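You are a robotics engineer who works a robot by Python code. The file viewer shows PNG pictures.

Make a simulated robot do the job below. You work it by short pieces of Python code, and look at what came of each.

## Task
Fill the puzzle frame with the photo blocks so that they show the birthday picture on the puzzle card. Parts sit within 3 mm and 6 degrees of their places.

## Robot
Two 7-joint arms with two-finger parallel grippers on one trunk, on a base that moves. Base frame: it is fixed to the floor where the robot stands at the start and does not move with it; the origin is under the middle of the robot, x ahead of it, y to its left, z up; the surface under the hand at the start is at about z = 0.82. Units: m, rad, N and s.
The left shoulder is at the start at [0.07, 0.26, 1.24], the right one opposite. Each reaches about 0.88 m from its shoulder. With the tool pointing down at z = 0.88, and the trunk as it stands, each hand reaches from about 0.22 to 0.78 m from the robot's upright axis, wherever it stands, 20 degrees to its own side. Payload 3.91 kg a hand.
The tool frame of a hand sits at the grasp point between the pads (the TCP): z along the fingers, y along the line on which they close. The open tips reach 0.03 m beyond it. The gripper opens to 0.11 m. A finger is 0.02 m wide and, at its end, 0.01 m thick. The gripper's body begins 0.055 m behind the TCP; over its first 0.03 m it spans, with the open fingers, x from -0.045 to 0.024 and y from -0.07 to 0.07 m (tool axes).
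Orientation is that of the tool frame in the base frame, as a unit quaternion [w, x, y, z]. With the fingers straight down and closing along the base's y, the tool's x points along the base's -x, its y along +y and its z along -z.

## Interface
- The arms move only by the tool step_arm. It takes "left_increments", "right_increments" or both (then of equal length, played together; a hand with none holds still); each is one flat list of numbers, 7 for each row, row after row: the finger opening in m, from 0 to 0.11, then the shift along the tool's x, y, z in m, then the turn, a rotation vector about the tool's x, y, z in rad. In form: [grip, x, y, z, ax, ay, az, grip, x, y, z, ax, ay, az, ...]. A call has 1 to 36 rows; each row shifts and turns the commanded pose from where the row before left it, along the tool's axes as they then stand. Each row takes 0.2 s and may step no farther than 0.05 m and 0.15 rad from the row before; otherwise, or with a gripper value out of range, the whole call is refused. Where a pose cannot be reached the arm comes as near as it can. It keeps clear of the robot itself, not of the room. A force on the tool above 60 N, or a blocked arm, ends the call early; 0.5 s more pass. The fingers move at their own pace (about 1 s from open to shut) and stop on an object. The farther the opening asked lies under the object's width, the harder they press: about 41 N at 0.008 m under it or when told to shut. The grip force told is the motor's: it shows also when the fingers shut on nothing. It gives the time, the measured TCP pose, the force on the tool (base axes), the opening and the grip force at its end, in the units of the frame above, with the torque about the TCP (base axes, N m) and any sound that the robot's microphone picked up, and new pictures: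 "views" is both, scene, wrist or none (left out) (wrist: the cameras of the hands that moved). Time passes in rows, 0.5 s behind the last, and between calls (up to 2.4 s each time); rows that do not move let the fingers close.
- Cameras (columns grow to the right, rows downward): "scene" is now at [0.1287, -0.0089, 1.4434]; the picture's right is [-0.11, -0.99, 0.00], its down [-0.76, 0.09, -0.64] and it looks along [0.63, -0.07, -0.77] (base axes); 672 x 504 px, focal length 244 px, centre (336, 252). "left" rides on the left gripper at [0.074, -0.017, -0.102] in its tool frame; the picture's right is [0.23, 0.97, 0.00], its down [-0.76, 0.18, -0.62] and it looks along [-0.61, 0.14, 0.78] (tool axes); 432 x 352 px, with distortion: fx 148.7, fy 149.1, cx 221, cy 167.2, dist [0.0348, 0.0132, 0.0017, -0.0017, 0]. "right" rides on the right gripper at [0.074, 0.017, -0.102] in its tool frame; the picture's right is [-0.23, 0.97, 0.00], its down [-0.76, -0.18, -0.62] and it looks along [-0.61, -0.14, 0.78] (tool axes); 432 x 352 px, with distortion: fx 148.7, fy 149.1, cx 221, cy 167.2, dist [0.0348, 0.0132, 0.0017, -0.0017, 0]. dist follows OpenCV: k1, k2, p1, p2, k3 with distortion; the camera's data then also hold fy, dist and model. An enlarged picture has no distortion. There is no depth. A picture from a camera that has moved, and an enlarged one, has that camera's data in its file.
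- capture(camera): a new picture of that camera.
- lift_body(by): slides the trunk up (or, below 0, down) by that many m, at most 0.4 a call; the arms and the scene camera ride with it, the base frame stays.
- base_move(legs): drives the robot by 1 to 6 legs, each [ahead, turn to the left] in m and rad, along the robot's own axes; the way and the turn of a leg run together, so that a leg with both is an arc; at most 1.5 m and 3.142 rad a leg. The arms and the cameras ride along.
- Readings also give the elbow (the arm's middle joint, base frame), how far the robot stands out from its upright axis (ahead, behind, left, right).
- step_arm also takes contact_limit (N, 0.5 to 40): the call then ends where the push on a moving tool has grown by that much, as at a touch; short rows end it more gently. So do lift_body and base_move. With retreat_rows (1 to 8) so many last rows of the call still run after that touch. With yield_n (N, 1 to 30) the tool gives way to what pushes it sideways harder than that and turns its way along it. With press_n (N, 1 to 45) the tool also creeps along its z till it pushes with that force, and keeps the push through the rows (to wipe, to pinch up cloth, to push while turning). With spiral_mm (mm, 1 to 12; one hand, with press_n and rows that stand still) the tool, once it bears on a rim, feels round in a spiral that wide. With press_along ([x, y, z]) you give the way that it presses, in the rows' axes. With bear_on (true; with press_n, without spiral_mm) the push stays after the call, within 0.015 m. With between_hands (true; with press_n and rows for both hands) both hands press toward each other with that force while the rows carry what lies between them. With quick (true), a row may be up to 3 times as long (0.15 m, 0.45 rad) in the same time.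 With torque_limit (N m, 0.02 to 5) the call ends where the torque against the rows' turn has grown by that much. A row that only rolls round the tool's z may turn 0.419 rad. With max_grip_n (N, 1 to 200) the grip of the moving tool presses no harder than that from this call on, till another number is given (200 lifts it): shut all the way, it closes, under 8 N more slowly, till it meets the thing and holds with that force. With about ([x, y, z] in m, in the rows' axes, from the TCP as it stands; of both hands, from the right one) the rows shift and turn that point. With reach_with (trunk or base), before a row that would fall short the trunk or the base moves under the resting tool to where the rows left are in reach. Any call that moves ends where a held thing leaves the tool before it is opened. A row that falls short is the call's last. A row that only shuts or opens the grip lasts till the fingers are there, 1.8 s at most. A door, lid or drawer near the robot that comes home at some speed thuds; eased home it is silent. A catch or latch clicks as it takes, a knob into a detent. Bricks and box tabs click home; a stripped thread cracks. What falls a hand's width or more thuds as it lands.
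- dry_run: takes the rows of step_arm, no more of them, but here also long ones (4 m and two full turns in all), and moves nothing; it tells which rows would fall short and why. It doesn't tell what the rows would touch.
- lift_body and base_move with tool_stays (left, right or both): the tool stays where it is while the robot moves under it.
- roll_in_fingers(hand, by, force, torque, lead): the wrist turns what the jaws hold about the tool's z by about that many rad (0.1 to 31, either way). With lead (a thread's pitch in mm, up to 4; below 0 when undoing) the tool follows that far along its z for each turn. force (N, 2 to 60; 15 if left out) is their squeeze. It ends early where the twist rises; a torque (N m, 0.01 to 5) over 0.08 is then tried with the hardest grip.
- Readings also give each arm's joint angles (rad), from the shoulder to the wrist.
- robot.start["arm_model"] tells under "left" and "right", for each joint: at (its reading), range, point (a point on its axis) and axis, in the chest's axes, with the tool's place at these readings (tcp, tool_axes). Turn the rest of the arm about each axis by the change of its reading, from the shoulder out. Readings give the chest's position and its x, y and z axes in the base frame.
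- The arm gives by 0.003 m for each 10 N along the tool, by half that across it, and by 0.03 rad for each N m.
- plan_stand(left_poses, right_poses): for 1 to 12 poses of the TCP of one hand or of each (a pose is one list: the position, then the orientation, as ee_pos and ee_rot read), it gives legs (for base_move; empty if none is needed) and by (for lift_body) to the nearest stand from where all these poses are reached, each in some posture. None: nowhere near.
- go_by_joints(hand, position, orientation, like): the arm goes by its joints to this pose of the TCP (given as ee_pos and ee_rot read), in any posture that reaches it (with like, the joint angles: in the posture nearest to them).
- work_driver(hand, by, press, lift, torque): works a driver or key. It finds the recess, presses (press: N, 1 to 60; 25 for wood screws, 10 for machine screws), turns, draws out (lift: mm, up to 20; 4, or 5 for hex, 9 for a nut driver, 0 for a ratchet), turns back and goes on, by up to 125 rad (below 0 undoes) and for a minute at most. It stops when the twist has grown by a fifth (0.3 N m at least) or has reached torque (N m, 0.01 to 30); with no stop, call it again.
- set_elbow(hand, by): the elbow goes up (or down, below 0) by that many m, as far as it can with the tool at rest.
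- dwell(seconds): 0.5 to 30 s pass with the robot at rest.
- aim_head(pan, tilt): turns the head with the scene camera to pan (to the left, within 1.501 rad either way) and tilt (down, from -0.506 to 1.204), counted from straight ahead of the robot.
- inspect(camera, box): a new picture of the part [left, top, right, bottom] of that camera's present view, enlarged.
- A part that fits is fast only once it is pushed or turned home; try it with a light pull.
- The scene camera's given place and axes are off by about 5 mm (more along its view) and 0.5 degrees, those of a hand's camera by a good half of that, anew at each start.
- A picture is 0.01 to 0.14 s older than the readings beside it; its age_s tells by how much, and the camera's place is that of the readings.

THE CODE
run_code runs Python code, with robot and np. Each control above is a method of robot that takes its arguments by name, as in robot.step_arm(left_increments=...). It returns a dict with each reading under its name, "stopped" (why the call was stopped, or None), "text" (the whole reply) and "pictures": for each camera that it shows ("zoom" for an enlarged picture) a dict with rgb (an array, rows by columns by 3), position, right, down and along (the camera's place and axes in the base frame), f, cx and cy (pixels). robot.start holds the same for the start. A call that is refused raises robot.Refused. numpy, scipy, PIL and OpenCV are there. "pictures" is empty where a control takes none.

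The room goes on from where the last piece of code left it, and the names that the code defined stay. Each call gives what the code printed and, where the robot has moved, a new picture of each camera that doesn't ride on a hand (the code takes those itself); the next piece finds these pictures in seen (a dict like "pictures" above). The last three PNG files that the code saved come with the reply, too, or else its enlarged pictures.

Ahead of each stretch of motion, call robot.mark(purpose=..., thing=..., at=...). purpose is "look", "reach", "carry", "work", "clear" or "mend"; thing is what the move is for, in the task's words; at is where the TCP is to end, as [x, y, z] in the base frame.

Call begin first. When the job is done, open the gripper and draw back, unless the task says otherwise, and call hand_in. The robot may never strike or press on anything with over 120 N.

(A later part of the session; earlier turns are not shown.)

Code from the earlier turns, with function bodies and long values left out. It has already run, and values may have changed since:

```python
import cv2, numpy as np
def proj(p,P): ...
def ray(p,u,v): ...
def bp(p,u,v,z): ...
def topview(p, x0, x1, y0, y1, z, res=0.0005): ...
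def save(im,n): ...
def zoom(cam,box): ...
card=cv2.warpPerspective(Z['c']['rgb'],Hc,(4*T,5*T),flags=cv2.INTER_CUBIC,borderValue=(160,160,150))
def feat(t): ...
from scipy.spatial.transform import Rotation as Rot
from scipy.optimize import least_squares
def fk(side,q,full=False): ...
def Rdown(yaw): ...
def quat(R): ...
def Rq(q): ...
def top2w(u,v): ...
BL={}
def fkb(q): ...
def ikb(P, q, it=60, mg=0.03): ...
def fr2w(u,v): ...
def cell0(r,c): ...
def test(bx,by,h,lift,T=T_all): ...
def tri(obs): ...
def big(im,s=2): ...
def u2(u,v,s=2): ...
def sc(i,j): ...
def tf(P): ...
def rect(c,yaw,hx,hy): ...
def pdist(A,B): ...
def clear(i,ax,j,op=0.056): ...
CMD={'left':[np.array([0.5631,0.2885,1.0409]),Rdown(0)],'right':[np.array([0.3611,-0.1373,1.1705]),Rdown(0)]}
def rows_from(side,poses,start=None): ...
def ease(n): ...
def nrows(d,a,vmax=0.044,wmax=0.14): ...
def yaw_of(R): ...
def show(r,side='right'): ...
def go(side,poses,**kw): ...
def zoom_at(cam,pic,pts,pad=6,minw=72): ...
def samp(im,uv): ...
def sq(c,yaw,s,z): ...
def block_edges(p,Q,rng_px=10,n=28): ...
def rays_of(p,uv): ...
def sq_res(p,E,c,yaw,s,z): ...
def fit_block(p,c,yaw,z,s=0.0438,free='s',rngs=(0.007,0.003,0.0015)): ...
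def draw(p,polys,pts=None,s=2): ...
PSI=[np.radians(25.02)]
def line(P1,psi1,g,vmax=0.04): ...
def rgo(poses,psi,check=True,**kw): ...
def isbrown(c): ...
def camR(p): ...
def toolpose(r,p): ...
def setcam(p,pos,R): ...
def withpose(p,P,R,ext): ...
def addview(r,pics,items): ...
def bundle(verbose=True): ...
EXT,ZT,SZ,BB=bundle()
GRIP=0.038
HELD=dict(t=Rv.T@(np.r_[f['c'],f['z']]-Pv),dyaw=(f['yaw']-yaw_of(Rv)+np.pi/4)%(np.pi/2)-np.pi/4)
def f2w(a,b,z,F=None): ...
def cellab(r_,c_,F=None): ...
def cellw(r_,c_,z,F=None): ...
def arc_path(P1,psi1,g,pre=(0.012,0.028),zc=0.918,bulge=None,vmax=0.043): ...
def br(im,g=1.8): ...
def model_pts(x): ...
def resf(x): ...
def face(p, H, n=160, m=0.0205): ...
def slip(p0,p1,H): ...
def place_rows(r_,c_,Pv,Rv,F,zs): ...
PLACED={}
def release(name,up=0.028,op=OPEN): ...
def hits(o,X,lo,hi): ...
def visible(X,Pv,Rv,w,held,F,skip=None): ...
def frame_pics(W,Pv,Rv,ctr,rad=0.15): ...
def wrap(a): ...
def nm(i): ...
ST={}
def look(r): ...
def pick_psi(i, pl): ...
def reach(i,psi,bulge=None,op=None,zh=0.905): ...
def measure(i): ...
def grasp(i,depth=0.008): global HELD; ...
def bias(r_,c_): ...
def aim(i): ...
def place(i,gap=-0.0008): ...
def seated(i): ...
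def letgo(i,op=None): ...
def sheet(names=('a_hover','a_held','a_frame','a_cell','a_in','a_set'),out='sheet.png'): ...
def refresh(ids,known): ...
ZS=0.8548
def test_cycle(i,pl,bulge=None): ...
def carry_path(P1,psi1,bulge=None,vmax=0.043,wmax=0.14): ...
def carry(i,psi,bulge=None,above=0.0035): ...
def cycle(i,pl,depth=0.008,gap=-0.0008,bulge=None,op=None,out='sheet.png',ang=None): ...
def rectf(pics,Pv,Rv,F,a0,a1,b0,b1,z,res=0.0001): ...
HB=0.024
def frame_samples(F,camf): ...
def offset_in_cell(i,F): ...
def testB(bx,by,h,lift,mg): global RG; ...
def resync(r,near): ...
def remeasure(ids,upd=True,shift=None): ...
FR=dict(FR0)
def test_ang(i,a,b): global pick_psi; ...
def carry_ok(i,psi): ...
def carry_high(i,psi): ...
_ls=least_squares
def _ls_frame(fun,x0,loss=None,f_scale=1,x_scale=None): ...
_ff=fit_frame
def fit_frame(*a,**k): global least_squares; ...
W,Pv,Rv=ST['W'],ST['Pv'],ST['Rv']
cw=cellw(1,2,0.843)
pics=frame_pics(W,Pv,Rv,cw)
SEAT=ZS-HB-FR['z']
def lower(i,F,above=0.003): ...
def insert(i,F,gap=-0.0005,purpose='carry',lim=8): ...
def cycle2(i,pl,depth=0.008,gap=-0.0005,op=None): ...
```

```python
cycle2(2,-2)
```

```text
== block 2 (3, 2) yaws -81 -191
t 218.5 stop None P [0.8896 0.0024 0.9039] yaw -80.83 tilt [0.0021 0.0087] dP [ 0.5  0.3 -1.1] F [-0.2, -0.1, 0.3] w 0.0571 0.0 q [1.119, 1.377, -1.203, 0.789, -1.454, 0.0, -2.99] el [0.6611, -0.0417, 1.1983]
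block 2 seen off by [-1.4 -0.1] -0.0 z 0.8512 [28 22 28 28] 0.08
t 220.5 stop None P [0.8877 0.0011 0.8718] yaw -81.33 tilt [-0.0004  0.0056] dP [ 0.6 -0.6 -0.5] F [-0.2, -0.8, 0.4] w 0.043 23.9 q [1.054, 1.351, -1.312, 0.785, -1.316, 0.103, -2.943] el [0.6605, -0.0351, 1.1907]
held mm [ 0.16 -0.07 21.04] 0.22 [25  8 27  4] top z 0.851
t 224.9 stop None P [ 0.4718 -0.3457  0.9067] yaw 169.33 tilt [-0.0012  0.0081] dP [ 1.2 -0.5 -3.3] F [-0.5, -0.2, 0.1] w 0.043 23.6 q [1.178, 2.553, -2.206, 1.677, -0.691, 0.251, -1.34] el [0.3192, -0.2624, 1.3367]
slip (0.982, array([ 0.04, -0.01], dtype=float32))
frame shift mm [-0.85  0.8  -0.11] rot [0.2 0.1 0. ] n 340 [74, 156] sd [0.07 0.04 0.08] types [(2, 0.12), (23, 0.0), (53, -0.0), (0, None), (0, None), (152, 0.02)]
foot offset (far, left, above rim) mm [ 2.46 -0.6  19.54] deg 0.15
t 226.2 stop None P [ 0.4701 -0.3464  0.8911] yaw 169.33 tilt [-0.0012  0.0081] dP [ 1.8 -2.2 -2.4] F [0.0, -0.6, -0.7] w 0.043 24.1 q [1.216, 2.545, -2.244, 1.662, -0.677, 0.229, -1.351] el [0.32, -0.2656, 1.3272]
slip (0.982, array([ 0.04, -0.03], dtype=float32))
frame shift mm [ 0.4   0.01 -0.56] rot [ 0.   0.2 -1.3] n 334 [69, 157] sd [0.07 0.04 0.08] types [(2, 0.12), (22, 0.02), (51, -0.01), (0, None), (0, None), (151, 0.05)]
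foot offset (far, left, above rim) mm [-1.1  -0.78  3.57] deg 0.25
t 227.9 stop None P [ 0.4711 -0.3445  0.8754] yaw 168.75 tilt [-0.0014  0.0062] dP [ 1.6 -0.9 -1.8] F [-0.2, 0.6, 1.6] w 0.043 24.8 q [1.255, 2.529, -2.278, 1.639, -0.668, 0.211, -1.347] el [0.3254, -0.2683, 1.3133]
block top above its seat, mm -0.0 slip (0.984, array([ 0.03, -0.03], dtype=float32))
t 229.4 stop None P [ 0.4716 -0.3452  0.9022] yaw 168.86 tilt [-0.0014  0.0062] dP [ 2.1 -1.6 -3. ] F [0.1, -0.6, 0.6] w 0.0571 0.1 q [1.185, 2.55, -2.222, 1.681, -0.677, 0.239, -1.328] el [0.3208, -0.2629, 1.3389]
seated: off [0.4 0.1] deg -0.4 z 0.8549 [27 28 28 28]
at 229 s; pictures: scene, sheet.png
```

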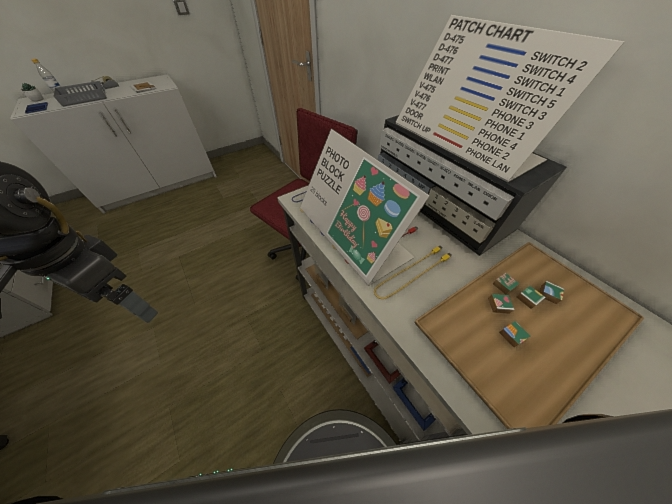

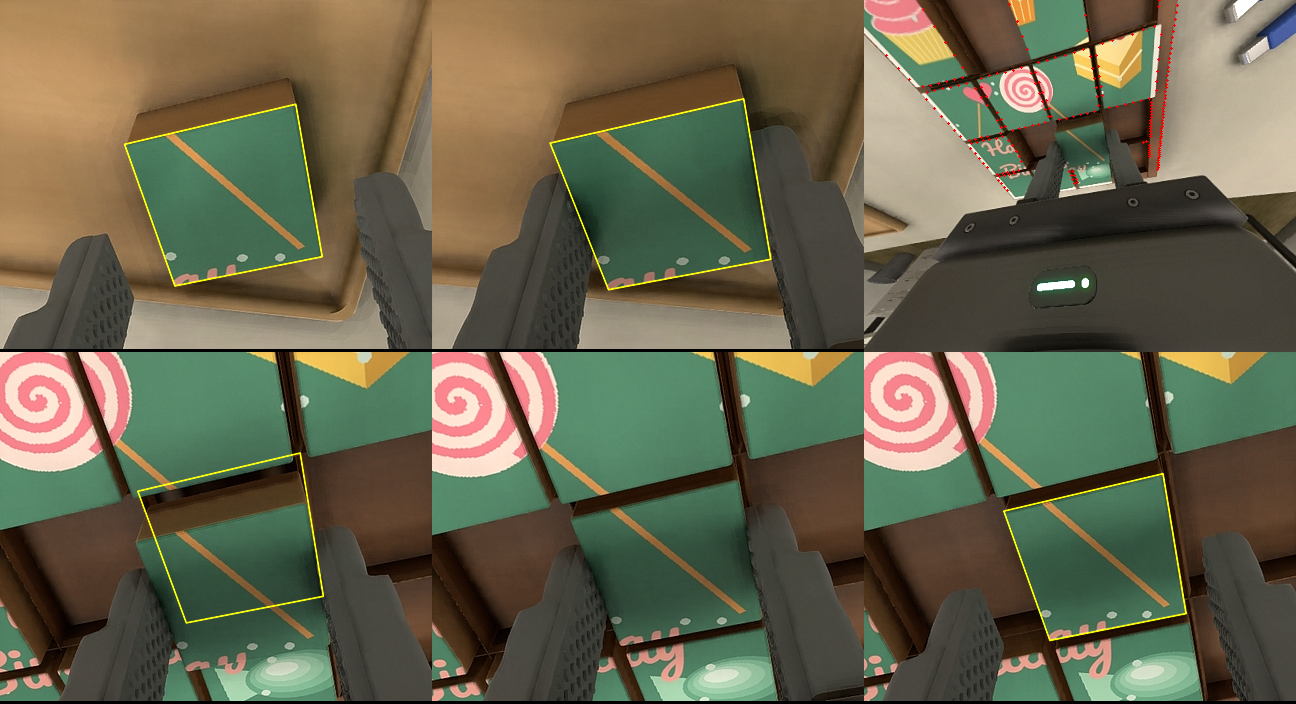

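```python
def cycle3(i,pl,depth=0.0055,op=None,stop_before_release=False):
    a,b=pick_psi(i,pl); print('== block',i,BL[i]['cell'],'yaws',round(np.degrees(a)),round(np.degrees(b)))
    try:
        reach(i,a,None,op); measure(i); grasp(i,depth); carry_high(i,b); aim(i); lower(i,ST['F']); aim(i)
        gap=0.030-HELD['t'][2]+0.0008; print('gap',round(gap*1000,1))
        insert(i,ST['F'],gap,lim=6)
        if not stop_before_release: letgo(i)
    finally: sheet()
test_cycle(4,-3)
cycle3(4,-3,stop_before_release=True)
W,Pv,Rv=ST['W'],ST['Pv'],ST['Rv']; cw=cellw(1,3,0.843)
F=fit_frame(frame_pics(W,Pv,Rv,cw),Pv,Rv,0.043,True,cw); offset_in_cell(4,F)
z1=zoom_at('right',withpose(W,Pv,Rv,EXT),sq(Pv[:2],PSI[0],0.075,0.857),pad=2); save(br(big(z1['rgb']),1.5),'a.png')
```

```text
4 -3 -171 -281 every row is in reach
== block 4 (1, 3) yaws -171 -281
t 233.4 stop None P [0.8247 0.1464 0.9053] yaw -171.28 tilt [-0.0005  0.006 ] dP [1.3 1.5 0.3] F [-0.1, 0.4, -0.5] w 0.0571 0.0 q [1.173, 1.332, -1.281, 1.353, -1.452, -0.065, -0.805] el [0.6665, -0.0278, 1.1993]
block 4 seen off by [ 0.2 -0.4] -0.1 z 0.8507 [22 28 16 28] 0.06
t 235.3 stop None P [0.8222 0.1422 0.8752] yaw -171.05 tilt [-0.0005  0.006 ] dP [ 0.1 -0.6  0.7] F [0.8, -0.3, 0.8] w 0.043 25.0 q [1.134, 1.323, -1.353, 1.34, -1.342, -0.051, -0.806] el [0.6679, -0.0273, 1.1953]
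held mm [ 0.73 -0.07 24.73] 0.08 [28  6 28  5] top z 0.8504
t 239.9 stop None P [ 0.5567 -0.4104  0.9068] yaw 79.61 tilt [-0.0008  0.0072] dP [ 1.1 -1.9 -3.2] F [0.0, 0.6, -0.3] w 0.043 23.9 q [1.358, 2.353, -2.105, 1.154, -0.983, 0.405, -0.019] el [0.3921, -0.2671, 1.2748]
slip (0.991, array([ 0.09, -0.02], dtype=float32))
frame shift mm [-0.48 -0.43 -0.33] rot [-0.1  0.1 -0.8] n 185 [67, 114] sd [0.05 0.05 0.06] types [(13, 0.05), (0, None), (17, 0.0), (39, -0.01), (35, 0.01), (77, -0.09)]
foot offset (far, left, above rim) mm [ 2.19  0.1  15.15] deg 0.36
t 241.1 stop None P [ 0.5536 -0.4088  0.8965] yaw 79.13 tilt [-0.0007  0.0072] dP [ 0.1 -0.9 -1.3] F [-0.3, -1.0, -0.4] w 0.043 24.0 q [1.389, 2.356, -2.131, 1.152, -0.972, 0.387, -0.014] el [0.3885, -0.2659, 1.2665]
slip (0.991, array([ 0.09, -0.  ], dtype=float32))
frame shift mm [-0.06  0.37  0.8 ] rot [-0.   0.1 -1. ] n 152 [63, 84] sd [0.05 0.05 0.06] types [(12, 0.06), (0, None), (18, 0.01), (39, -0.02), (20, 0.03), (58, 0.08)]
gap 6.1
foot offset (far, left, above rim) mm [-1.47  0.44  3.29] deg -0.14
t 242.4 stop None P [ 0.556  -0.4092  0.8866] yaw 79.13 tilt [0.0005 0.0056] dP [ 1.1 -0.9 -1.8] F [0.7, 1.0, 0.8] w 0.043 24.2 q [1.414, 2.344, -2.157, 1.131, -0.962, 0.386, -0.017] el [0.3932, -0.2671, 1.2622]
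block top above its seat, mm 6.8 slip (0.992, array([0.07, 0.  ], dtype=float32))
frame shift mm [0.07 0.31 0.02] rot [-0.   0.  -0.7] n 152 [61, 83] sd [0.05 0.05 0.05] types [(13, 0.03), (0, None), (18, 0.01), (39, -0.02), (20, 0.03), (54, -0.03)]
foot offset (far, left, above rim) mm [ 0.54  0.56 -5.45] deg -0.12
at 242 s; pictures: scene, sheet.png, a.png
```

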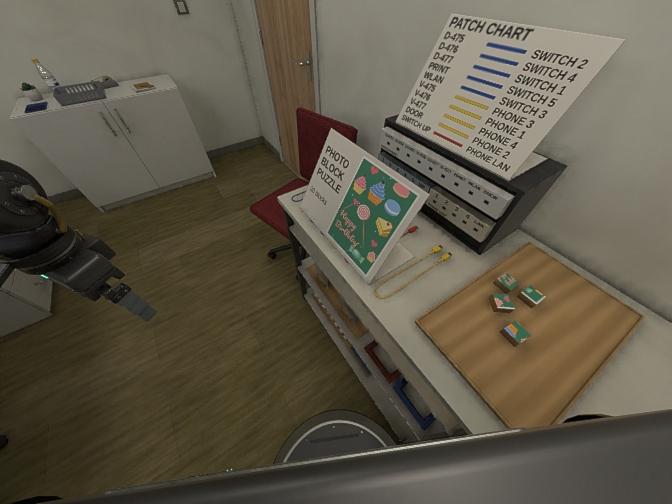

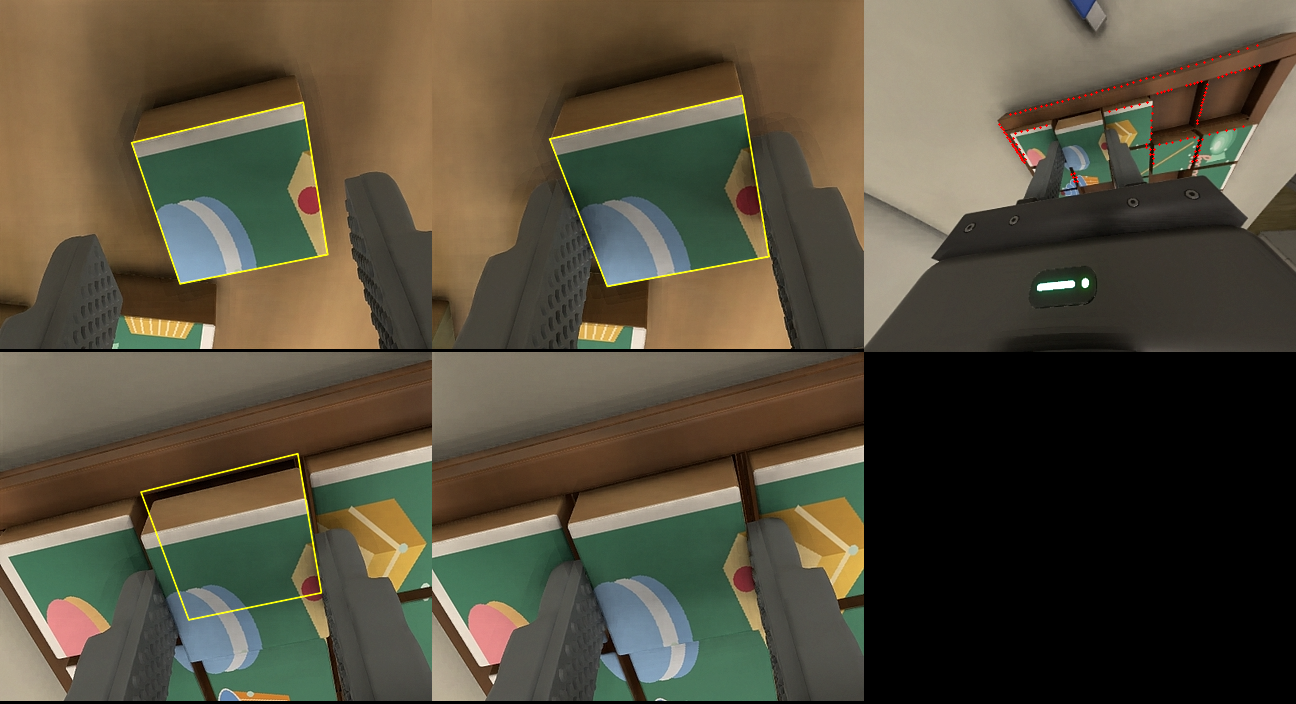

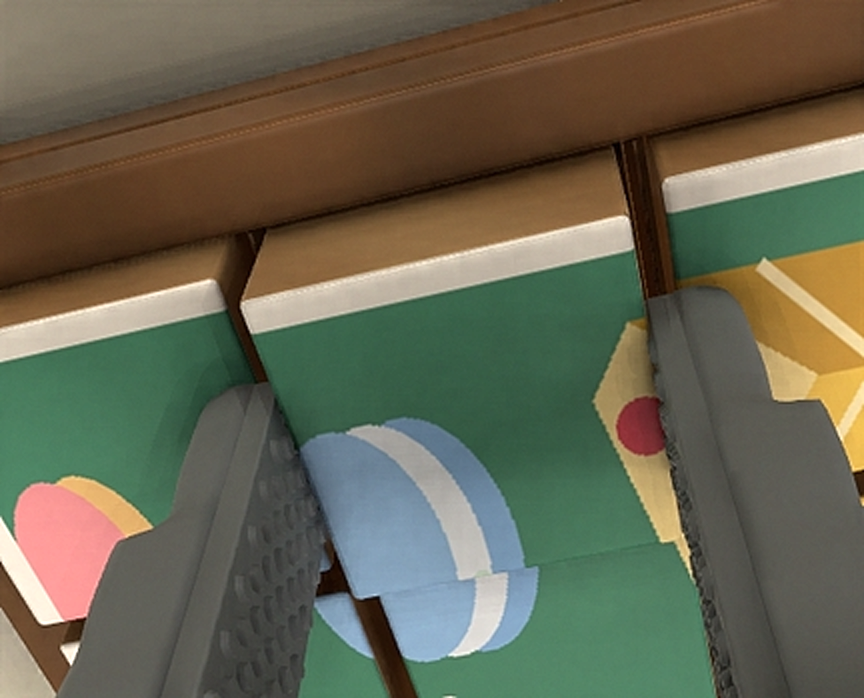

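```python
try: letgo(4)
finally: sheet(names=('a_set',))
for pl in (-3,-1): test_cycle(8,pl)
```

```text
t 244.0 stop None P [ 0.5556 -0.4088  0.9129] yaw 79.13 tilt [0.0003 0.0028] dP [ 0.7 -0.5 -3.5] F [0.3, -0.1, 0.1] w 0.0569 0.0 q [1.34, 2.363, -2.086, 1.171, -0.986, 0.405, -0.007] el [0.3861, -0.2672, 1.2841]
seated: off [-0.5  1.2] deg -0.0 z 0.854 [28 28 22 28]
8 -3 -282 -281 every row is in reach
8 -1 -102 -101 every row is in reach
at 244 s; pictures: scene, sheet.png
```

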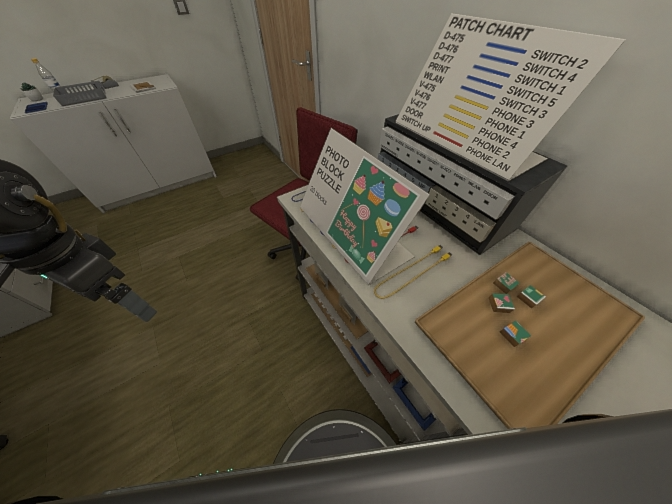

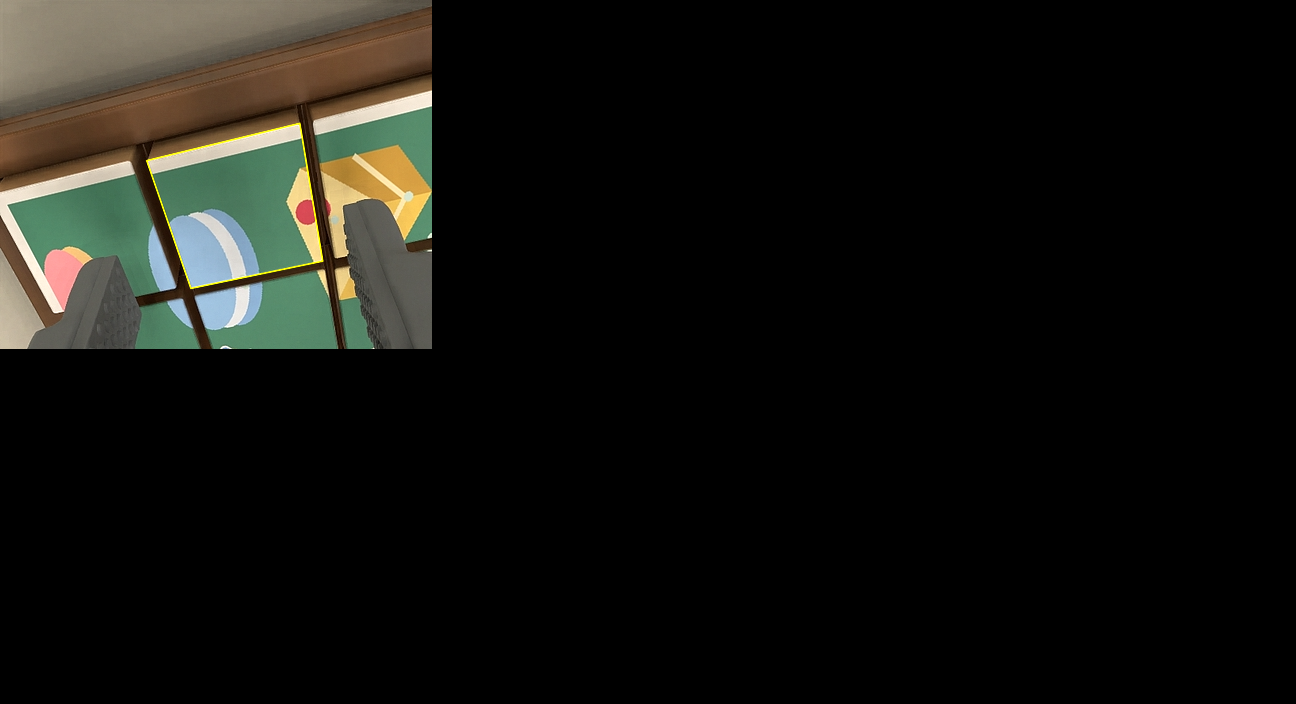

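```python
cycle2(8,-3)
```

```text
== block 8 (4, 3) yaws -282 -281
t 248.0 stop None P [0.7647 0.1783 0.9047] yaw 78.55 tilt [0. 0.] dP [ 0.6  0.3 -0.3] F [-1.4, -0.3, -0.2] w 0.0569 0.1 q [1.337, 1.354, -1.538, 1.672, -1.379, -0.07, 1.426] el [0.6656, -0.0303, 1.2179]
block 8 seen off by [2.7 1.1] -0.1 z 0.8507 [11 28 28 21] 0.03
t 249.9 stop None P [0.7665 0.1776 0.871 ] yaw 78.14 tilt [0. 0.] dP [ 0.7 -1.4 -1. ] F [-0.5, -0.8, 0.7] w 0.043 24.0 q [1.264, 1.328, -1.559, 1.62, -1.288, -0.086, 1.403] el [0.6665, -0.0227, 1.2046]
held mm [-0.37 -0.11 21.91] 0.14 [25  9 28  4] top z 0.8501
t 254.8 stop None P [ 0.4146 -0.3833  0.9067] yaw 79.13 tilt [0.0018 0.0041] dP [-0.8 -0.1 -3.3] F [0.2, -0.9, 0.2] w 0.043 23.5 q [1.098, 2.552, -2.442, 1.609, -0.415, 0.356, 0.199] el [0.3235, -0.2541, 1.3568]
slip (0.995, array([ 0.02, -0.01], dtype=float32))
frame shift mm [-1.73  0.28 -0.3 ] rot [-0.1 -0.   0. ] n 138 [39, 88] sd [0.06 0.07 0.13] types [(0, None), (0, None), (11, -0.0), (31, 0.0), (19, -0.0), (66, 0.16)]
foot offset (far, left, above rim) mm [ 2.49  0.09 17.99] deg -0.1
t 255.9 stop None P [ 0.4132 -0.3838  0.8918] yaw 79.13 tilt [0.0034 0.0054] dP [-0.2 -1.3 -3.2] F [0.4, 0.3, -0.4] w 0.043 24.7 q [1.138, 2.545, -2.47, 1.595, -0.412, 0.339, 0.19] el [0.3237, -0.259, 1.3487]
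slip (0.995, array([0.01, 0.01], dtype=float32))
frame shift mm [-0.75  0.16  0.21] rot [-0. -0.  0.] n 116 [38, 72] sd [0.07 0.08 0.14] types [(0, None), (0, None), (9, -0.01), (32, 0.03), (11, 0.05), (58, 0.32)]
foot offset (far, left, above rim) mm [-0.2  -0.02  2.97] deg -0.09
t 257.7 stop None P [ 0.4161 -0.3831  0.8773] yaw 79.61 tilt [0.0033 0.0054] dP [ 2.1 -0.8 -2. ] F [-0.2, 0.1, -0.5] w 0.043 24.8 q [1.178, 2.531, -2.498, 1.573, -0.408, 0.321, 0.178] el [0.3211, -0.2653, 1.3327]
block top above its seat, mm 0.5 slip (0.996, array([0.01, 0.01], dtype=float32))
t 259.3 stop None P [ 0.4157 -0.3833  0.9068] yaw 79.61 tilt [0.0033 0.0054] dP [ 1.7 -1.  -0.5] F [0.6, 0.6, 0.1] w 0.057 0.0 q [1.103, 2.553, -2.447, 1.609, -0.414, 0.354, 0.187] el [0.3188, -0.2577, 1.354]
seated: off [1.  1.1] deg 0.4 z 0.8543 [27 28 28 28]
at 259 s; pictures: scene, sheet.png
```

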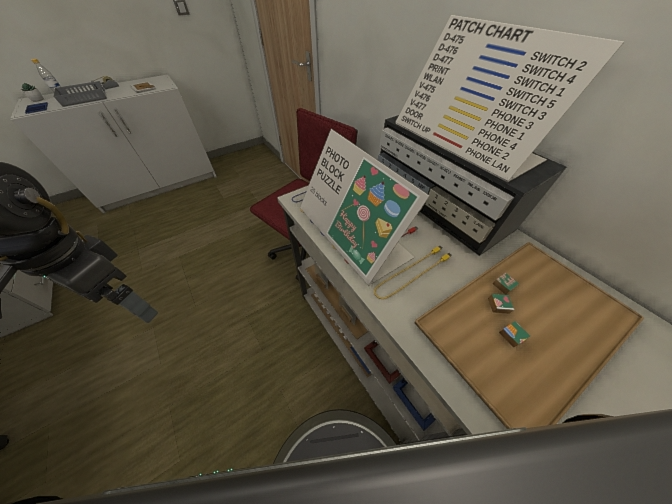

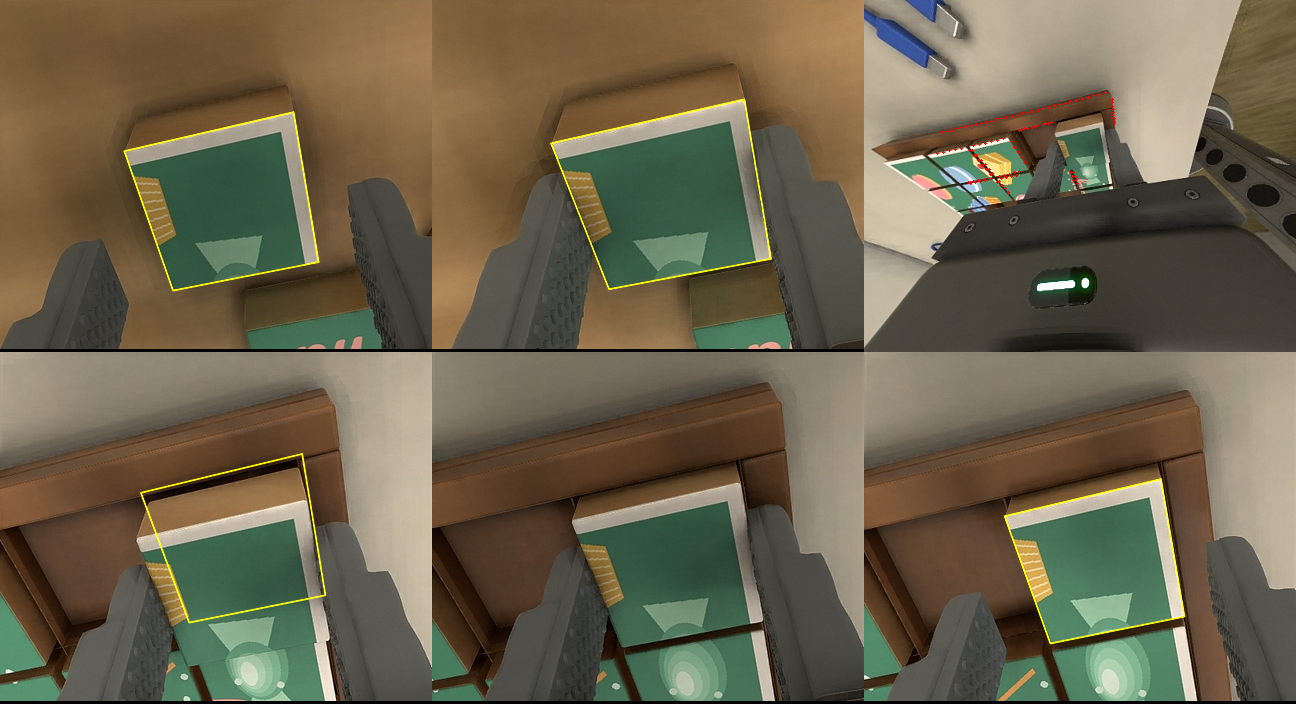

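```python
BL[7]['w']=BL[7]['w']+np.array([0.0018,0.0007])
test_cycle(7,-2)
cycle3(7,-2)
```

```text
7 -2 -282 -191 every row is in reach
== block 7 (3, 1) yaws -282 -191
t 264.1 stop None P [0.7607 0.2477 0.904 ] yaw 78.55 tilt [-0.0025  0.0031] dP [-0.8  2.4 -1. ] F [0.4, 0.5, 1.3] w 0.057 0.1 q [1.414, 1.192, -1.59, 1.602, -1.408, -0.059, 1.524] el [0.6819, 0.0296, 1.2115]
block 7 seen off by [-0.2  0.4] -0.0 z 0.8501 [28 27 26 26] 0.11
t 266.0 stop None P [0.7621 0.2432 0.8742] yaw 78.07 tilt [0.0021 0.0069] dP [ 0.5  0.4 -0. ] F [0.0, -0.6, 0.0] w 0.043 20.7 q [1.407, 1.187, -1.696, 1.585, -1.286, -0.068, 1.52] el [0.6808, 0.0314, 1.2066]
held mm [-1.05 -0.25 23.98] -0.17 [26  9 28  4] top z 0.8498
t 270.6 stop None P [ 0.4809 -0.299   0.9068] yaw 169.44 tilt [0.0042 0.0016] dP [ 0.3 -0.1 -3.2] F [0.6, -0.9, 0.6] w 0.0428 24.4 q [0.986, 2.463, -2.281, 1.869, -0.421, 0.175, -1.134] el [0.3627, -0.2443, 1.3773]
slip (0.996, array([0.05, 0.01], dtype=float32))
frame shift mm [0.23 0.06 0.22] rot [-0.2 -0.7 -1.2] n 396 [85, 195] sd [0.07 0.04 0.04] types [(0, None), (13, 0.12), (96, 0.01), (0, None), (0, None), (171, 0.09)]
foot offset (far, left, above rim) mm [-0.04 -0.34 15.65] deg -0.0
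t 271.6 stop None P [ 0.4801 -0.2992  0.8951] yaw 169.33 tilt [ 0.004  -0.0004] dP [-0.6 -0.7 -2.3] F [-1.0, 0.1, -0.5] w 0.0428 24.2 q [1.016, 2.447, -2.307, 1.854, -0.417, 0.161, -1.138] el [0.3693, -0.2477, 1.3662]
slip (0.996, array([0.06, 0.03], dtype=float32))
frame shift mm [-0.34  0.11 -0.54] rot [-0.2 -0.5 -1.8] n 386 [74, 196] sd [0.08 0.04 0.04] types [(0, None), (13, 0.12), (94, -0.0), (0, None), (0, None), (163, 0.17)]
gap 6.8
foot offset (far, left, above rim) mm [ 0.25 -0.69  4.68] deg -0.08
t 272.9 stop None P [ 0.4793 -0.298   0.8857] yaw 169.45 tilt [ 0.0018 -0.0022] dP [-1.3 -0.2 -1.6] F [-1.0, -0.9, 1.5] w 0.0428 24.5 q [1.04, 2.431, -2.328, 1.847, -0.414, 0.143, -1.136] el [0.3704, -0.2505, 1.3592]
block top above its seat, mm 7.0 slip (0.996, array([0.05, 0.03], dtype=float32))
t 274.3 stop None P [ 0.4814 -0.2994  0.9138] yaw 169.45 tilt [-0.0034  0.0063] dP [ 0.8 -1.6 -1.5] F [0.4, -0.5, -0.6] w 0.0571 0.1 q [0.963, 2.459, -2.265, 1.869, -0.422, 0.195, -1.127] el [0.3647, -0.2404, 1.3805]
seated: off [0.7 0.6] deg -0.0 z 0.8547 [28 27 28 22]
at 274 s; pictures: scene, sheet.png
```

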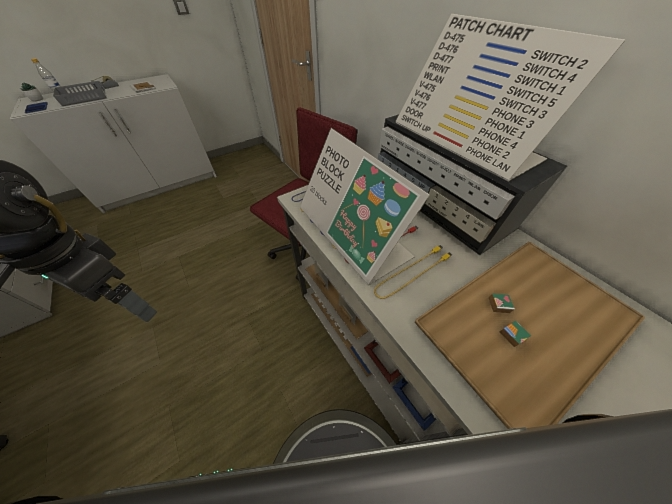

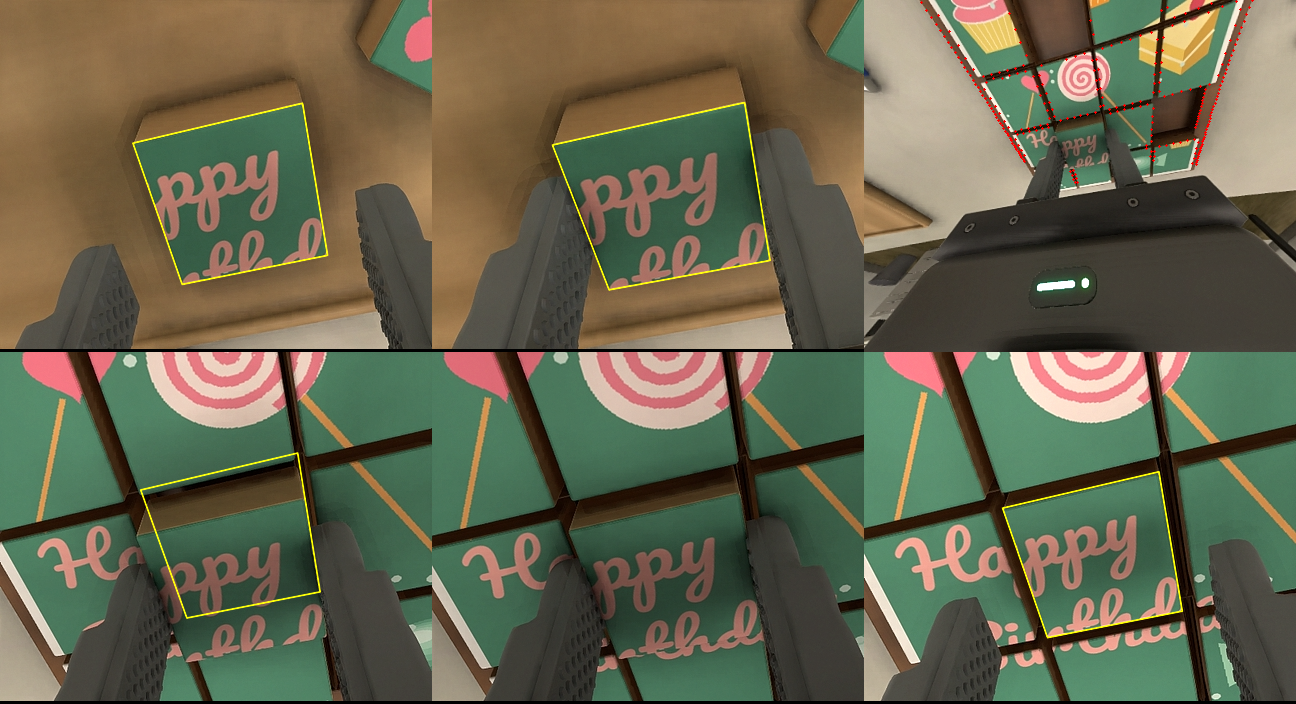

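```python
test_cycle(11,-2); test_cycle(13,-3); test_cycle(13,-4)
cycle3(11,-2)
```

```text
11 -2 -229 -191 every row is in reach
13 -3 -106 -281 every row is in reach
13 -4 -196 -371 every row is in reach
== block 11 (3, 3) yaws -229 -191
t 278.5 stop None P [0.6856 0.2259 0.9047] yaw 131.33 tilt [-0.0046  0.0043] dP [-1.2 -1.6 -0.3] F [0.4, 1.0, 0.2] w 0.0571 0.0 q [1.318, 1.283, -1.52, 1.958, -1.415, -0.134, 0.859] el [0.6738, -0.0049, 1.2127]
block 11 seen off by [0.1 0.4] -0.2 z 0.851 [28 28 12 19] 0.04
t 280.5 stop None P [0.6888 0.2296 0.8743] yaw 130.82 tilt [-0.0028  0.0035] dP [ 1.   0.4 -0.4] F [-0.8, -0.1, 1.0] w 0.043 24.3 q [1.333, 1.262, -1.63, 1.908, -1.319, -0.159, 0.834] el [0.677, 0.0035, 1.2024]
held mm [-0.74 -0.16 24.44] -0.08 [15  8 28  5] top z 0.8501
t 285.4 stop None P [ 0.4638 -0.3929  0.9074] yaw 169.22 tilt [-0.0034  0.0063] dP [ 1.1 -1.  -2.6] F [-0.3, 0.2, -0.7] w 0.043 24.8 q [1.115, 2.475, -2.365, 1.51, -0.497, 0.412, -1.347] el [0.35, -0.2571, 1.3422]
slip (0.992, array([0.03, 0.02], dtype=float32))
frame shift mm [-0.45  0.17 -0.09] rot [ 0.  -0.1 -3. ] n 303 [86, 122] sd [0.1  0.06 0.11] types [(0, None), (0, None), (30, 0.03), (0, None), (0, None), (178, 0.02)]
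foot offset (far, left, above rim) mm [ 1.99 -0.68 16.08] deg -0.13
t 286.7 stop None P [ 0.4609 -0.3918  0.8943] yaw 169.67 tilt [-0.0016  0.0042] dP [-0.  -1.3 -2.6] F [0.7, -0.1, -1.1] w 0.043 24.6 q [1.148, 2.468, -2.395, 1.503, -0.489, 0.393, -1.36] el [0.3482, -0.2608, 1.3345]
slip (0.992, array([ 0.03, -0.01], dtype=float32))
frame shift mm [-0.74  0.68 -0.07] rot [-0.1  0.  -2.9] n 301 [86, 118] sd [0.09 0.06 0.1 ] types [(0, None), (0, None), (29, 0.03), (0, None), (0, None), (175, 0.04)]
gap 6.4
foot offset (far, left, above rim) mm [-1.1   0.08  2.88] deg 0.44
t 287.9 stop None P [ 0.4616 -0.3909  0.8855] yaw 169.33 tilt [-0.0036  0.0044] dP [-0.5 -0.4 -2.7] F [-0.3, -0.5, 0.5] w 0.043 24.1 q [1.169, 2.459, -2.409, 1.492, -0.489, 0.382, -1.353] el [0.3536, -0.2632, 1.3302]
block top above its seat, mm 6.5 slip (0.992, array([0.02, 0.01], dtype=float32))
t 289.4 stop None P [ 0.4613 -0.3917  0.9141] yaw 169.33 tilt [-0.0036  0.0044] dP [-0.8 -1.2 -2.1] F [-0.4, 0.6, -0.6] w 0.0569 0.1 q [1.096, 2.482, -2.356, 1.525, -0.492, 0.414, -1.342] el [0.3495, -0.2562, 1.3499]
seated: off [-1.3  1.2] deg 0.0 z 0.8546 [28 28 24 18]
at 289 s; pictures: scene, sheet.png
```

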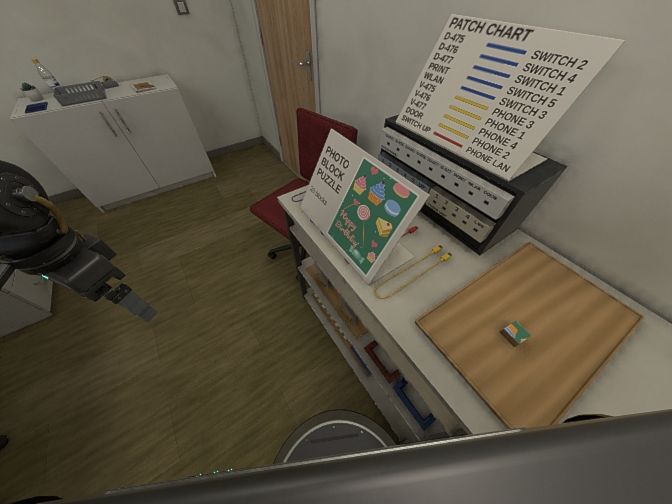

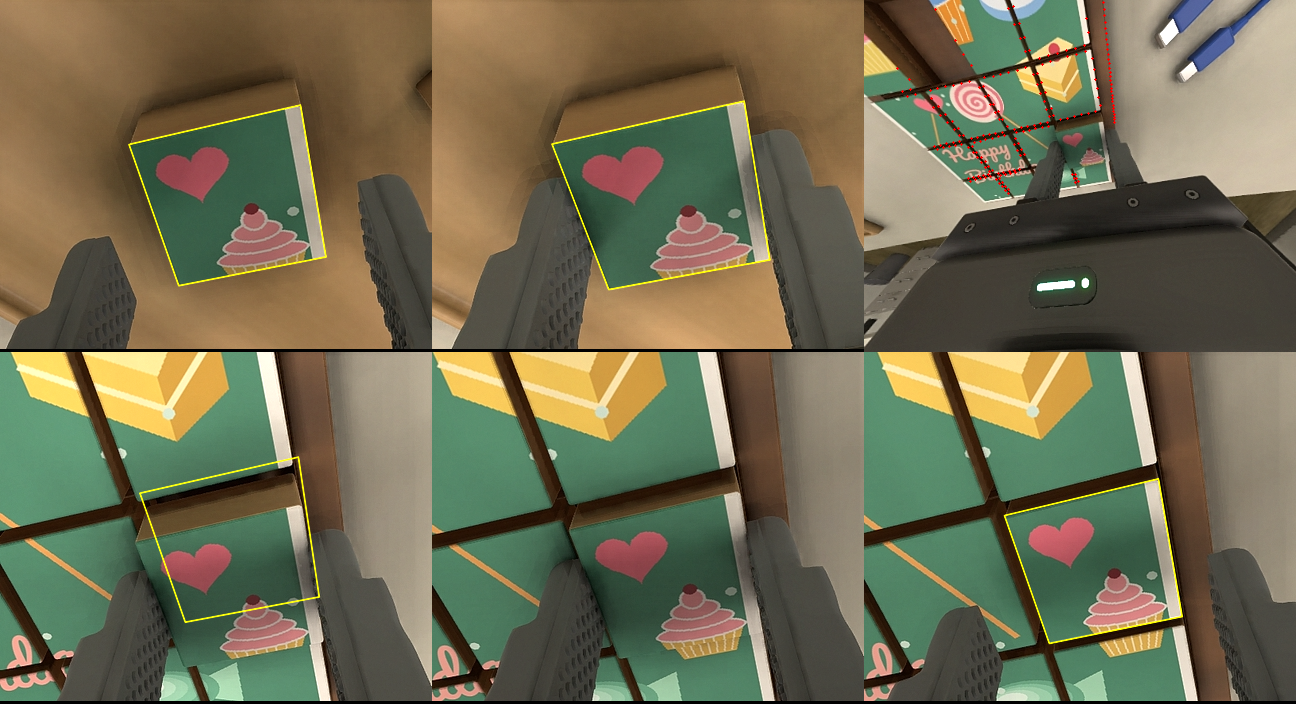

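```python
test_cycle(13,-4)
cycle3(13,-4)
```

```text
13 -4 -196 -371 every row is in reach
== block 13 (1, 1) yaws -196 -371
t 293.5 stop None P [0.6258 0.1675 0.9042] yaw 164.13 tilt [-0.0037  0.0025] dP [-0.  -0.2 -0.8] F [0.3, -0.2, -0.2] w 0.0569 0.1 q [0.916, 1.431, -1.133, 2.262, -1.456, -0.199, 0.422] el [0.6491, -0.062, 1.2017]
block 13 seen off by [2.3 0.9] -0.3 z 0.8498 [28 27 28 21] 0.09
t 295.7 stop None P [0.628  0.1675 0.8752] yaw 163.68 tilt [-0.0034  0.0045] dP [ 0.2 -1.1  1.1] F [0.7, -0.2, 1.3] w 0.043 24.3 q [0.845, 1.41, -1.166, 2.192, -1.37, -0.265, 0.363] el [0.649, -0.057, 1.192]
held mm [-1.85 -0.17 24.55] 0.21 [28  9 28  3] top z 0.8503
t 301.7 stop None P [ 0.5736 -0.3167  0.9061] yaw -10.67 tilt [-0.0012  0.0081] dP [ 2.2 -1.1 -3.9] F [0.4, 0.0, -1.0] w 0.043 24.4 q [1.199, 2.37, -2.049, 1.588, -0.824, 0.26, 1.925] el [0.3922, -0.2601, 1.3173]
slip (0.982, array([0.1, 0. ], dtype=float32))
frame shift mm [ 0.26 -0.17 -1.15] rot [-0.1 -0.  -1.6] n 383 [105, 158] sd [0.07 0.04 0.07] types [(0, None), (0, None), (50, -0.01), (0, None), (0, None), (213, 0.16)]
foot offset (far, left, above rim) mm [1.920e+00 1.000e-02 1.579e+01] deg 0.26
t 302.7 stop None P [ 0.5719 -0.3154  0.8948] yaw -10.67 tilt [0.0007 0.008 ] dP [ 2.4 -0.2 -2.4] F [0.3, 0.9, -0.2] w 0.043 24.7 q [1.229, 2.36, -2.084, 1.576, -0.81, 0.244, 1.92] el [0.3924, -0.2602, 1.3066]
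slip (0.982, array([0.09, 0.02], dtype=float32))
frame shift mm [ 0.32  0.27 -0.82] rot [ 0.  -0.3 -2.1] n 376 [93, 158] sd [0.07 0.04 0.07] types [(0, None), (0, None), (52, -0.01), (0, None), (0, None), (199, 0.17)]
gap 6.3
foot offset (far, left, above rim) mm [ 0.81 -0.37  3.73] deg 0.3
t 304.1 stop None P [ 0.5709 -0.3148  0.8871] yaw -11.14 tilt [0.0026 0.0058] dP [ 2.2 -0.1 -0.4] F [1.4, -0.4, 0.0] w 0.043 24.1 q [1.25, 2.358, -2.107, 1.576, -0.801, 0.227, 1.925] el [0.3911, -0.2622, 1.3038]
block top above its seat, mm 7.7 slip (0.984, array([0.07, 0.02], dtype=float32))
t 305.6 stop None P [ 0.57   -0.3159  0.914 ] yaw -11.14 tilt [0.0026 0.0058] dP [ 1.3 -1.2 -1.5] F [0.1, 0.1, -1.2] w 0.0571 0.1 q [1.183, 2.388, -2.032, 1.609, -0.827, 0.257, 1.932] el [0.388, -0.2598, 1.3187]
seated: off [-0.4  1.2] deg 0.2 z 0.8545 [28  4 28 22]
at 306 s; pictures: scene, sheet.png
```

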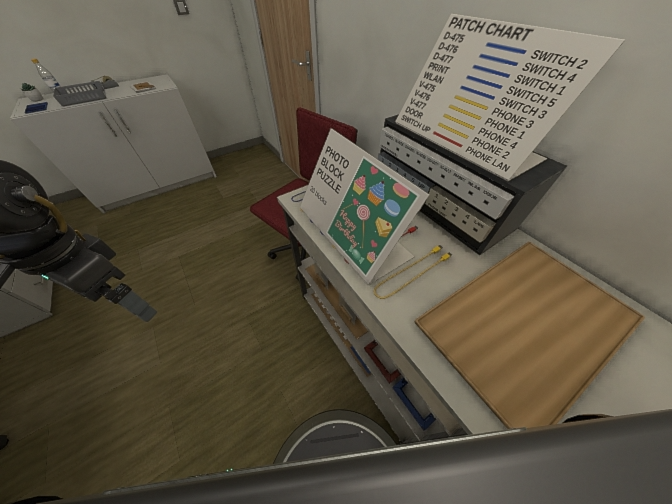

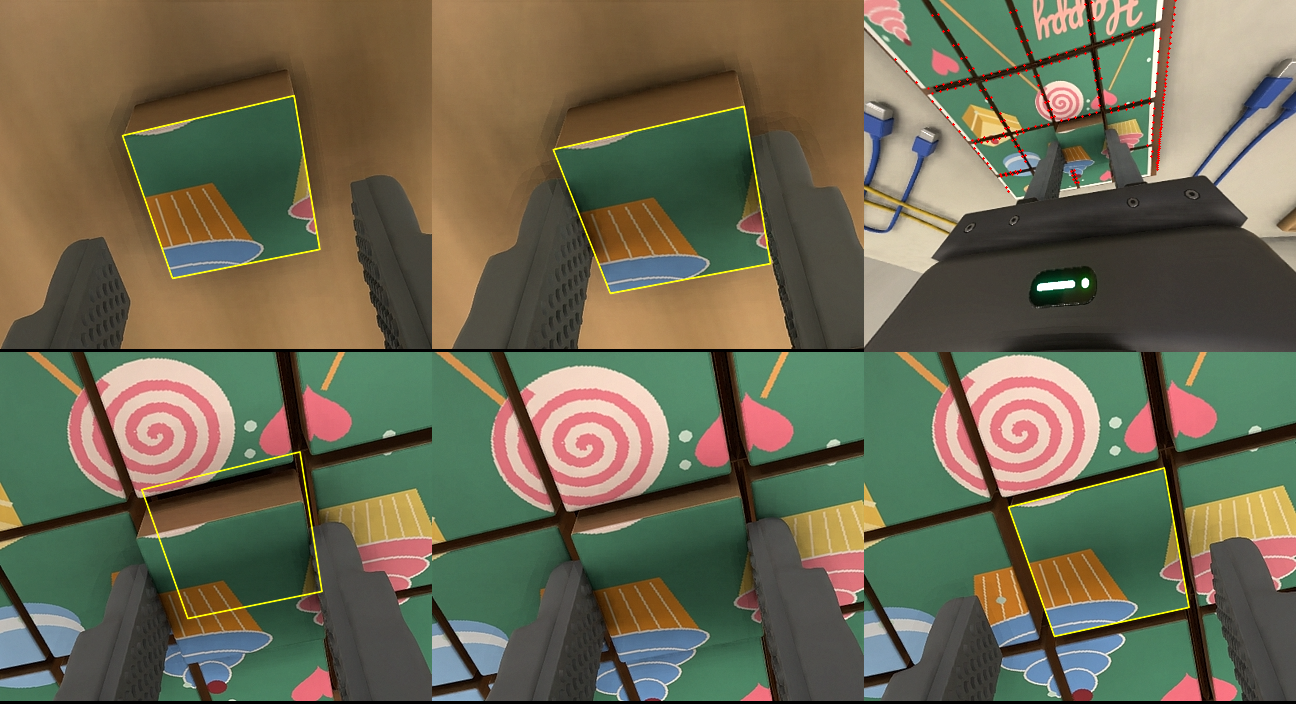

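```python
for P1 in ([0.51,-0.30,1.07],[0.53,-0.29,1.05],[0.55,-0.29,1.03]):
    P1=np.array(P1); poses=line(P1,PSI[0],0.11,vmax=0.035)
    t=robot.dry_run(right_increments=rows_from('right',poses))['text']; print(P1,t[:200])
    if 'every row' in t: break
robot.mark(purpose='clear',thing='finished puzzle',at=P1.tolist())
W,Pv,Rv=look(rgo(poses,PSI[0],views='wrist'))
cw=np.r_[FR['c'],0.843]; qW=withpose(W,Pv,Rv,EXT)
pics=[zoom_at('right',qW,f2w(np.array([a0,a0,a0+.15,a0+.15]),np.array([b0,b0+.13,b0,b0+.13]),0.85),pad=2) for a0 in (-0.145,-0.005) for b0 in (-0.12,-0.01)]
F=fit_frame(pics,Pv,Rv,0.11,False,cw,rad=0.2)
top=rectf(pics,Pv,Rv,F,-0.135,0.135,-0.11,0.11,ZS+F['dz'],0.0003)
ref=cv2.resize(card,(int(4*FR['p']/0.0003),int(5*FR['p']/0.0003))); pad=np.zeros_like(top); y0=(top.shape[0]-ref.shape[0])//2; x0=(top.shape[1]-ref.shape[1])//2; pad[y0:y0+ref.shape[0],x0:x0+ref.shape[1]]=ref
save(br(np.hstack([pad,top]),1.3),'final.png'); save(big(W['rgb']),'w.png')
for (r_,c_),i in sorted(PLACED.items()):
    c=cellw(r_,c_,ZS,F); q=withpose(zoom_at('right',qW,sq(c[:2],F['yaw'],0.07,ZS),pad=3),Pv,Rv,EXT)
    f=fit_block(q,c[:2],F['yaw'],ZS+F['dz'],s=SZ,free='s',rngs=(0.0015,0.001))
    print((r_,c_),None if f is None else (((f['c']-c[:2])*1000).round(1),round(np.degrees(f['yaw']-F['yaw']),1),round(f['s']*1000,1),f['n']))
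```

```text
[ 0.51 -0.3   1.07] every row is in reach
t 307.5 stop None P [ 0.5121 -0.3007  1.0679] yaw -11.02 tilt [0.0026 0.0058] dP [ 2.1 -0.7 -2.1] F [0.0, 1.1, 0.3] w 0.1097 0.0 q [0.443, 2.567, -2.084, 1.902, -0.15, 0.539, 2.175] el [0.4051, -0.1476, 1.5038]
frame shift mm [-0.23  0.07  0.35] rot [-0.7  1.2 -0.5] n 786 [361, 402] sd [0.02 0.02 0.04] types [(0, None), (0, None), (287, 0.02), (0, None), (0, None), (476, 0.09)]
(0, 0) (array([-0.6,  0.2]), np.float64(0.2), np.float64(43.9), array([28, 27, 28, 28]))
(0, 1) (array([-0.2, -0.5]), np.float64(0.1), np.float64(43.9), array([28, 16, 28, 20]))
(0, 2) (array([-0.3, -0.3]), np.float64(-0.2), np.float64(43.7), array([28, 22, 28, 28]))
(0, 3) (array([ 0.3, -0.5]), np.float64(-0.0), np.float64(43.7), array([28, 28, 28, 28]))
(1, 0) (array([-0.1, -0.4]), np.float64(-0.1), np.float64(43.8), array([28, 28, 28, 28]))
(1, 1) (array([-0.2,  0.4]), np.float64(0.3), np.float64(43.9), array([28, 21, 28, 27]))
(1, 2) (array([-0.4, -0.5]), np.float64(0.1), np.float64(43.8), array([28, 28, 28, 28]))
(1, 3) (array([0.2, 0.5]), np.float64(-0.0), np.float64(43.7), array([28, 28, 27, 28]))
(2, 0) (array([0.1, 0. ]), np.float64(0.2), np.float64(43.9), array([28, 26, 26, 28]))
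(2, 1) (array([ 0.5, -0.7]), np.float64(-0.0), np.float64(43.8), array([28, 28,  9, 26]))
(2, 2) (array([0.8, 0.2]), np.float64(-0.2), np.float64(43.7), array([28, 12, 13, 26]))
(2, 3) (array([0.3, 0.3]), np.float64(0.7), np.float64(43.8), array([25, 28, 28, 21]))
(3, 0) (array([0.7, 0.1]), np.float64(-0.1), np.float64(43.7), array([28, 27, 24, 27]))
(3, 1) (array([0.7, 0.4]), np.float64(-0.0), np.float64(43.8), array([27, 23, 21, 28]))
(3, 2) (array([0.8, 0.4]), np.float64(0.0), np.float64(43.6), array([26, 28, 26, 28]))
(3, 3) (array([0.4, 0.5]), np.float64(0.1), np.float64(43.7), array([23, 28, 16, 28]))
(4, 0) (array([ 0.7, -0.6]), np.float64(0.1), np.float64(43.9), array([28, 28, 28, 28]))
(4, 1) (array([0.8, 0.1]), np.float64(0.0), np.float64(43.8), array([23, 28, 28, 28]))
(4, 2) (array([ 0.7, -0.7]), np.float64(0.1), np.float64(43.6), array([28, 28, 28, 28]))
(4, 3) (array([ 0.7, -0. ]), np.float64(0.4), np.float64(43.6), array([25, 28, 28, 28]))
at 308 s; pictures: scene, final.png, w.png
```

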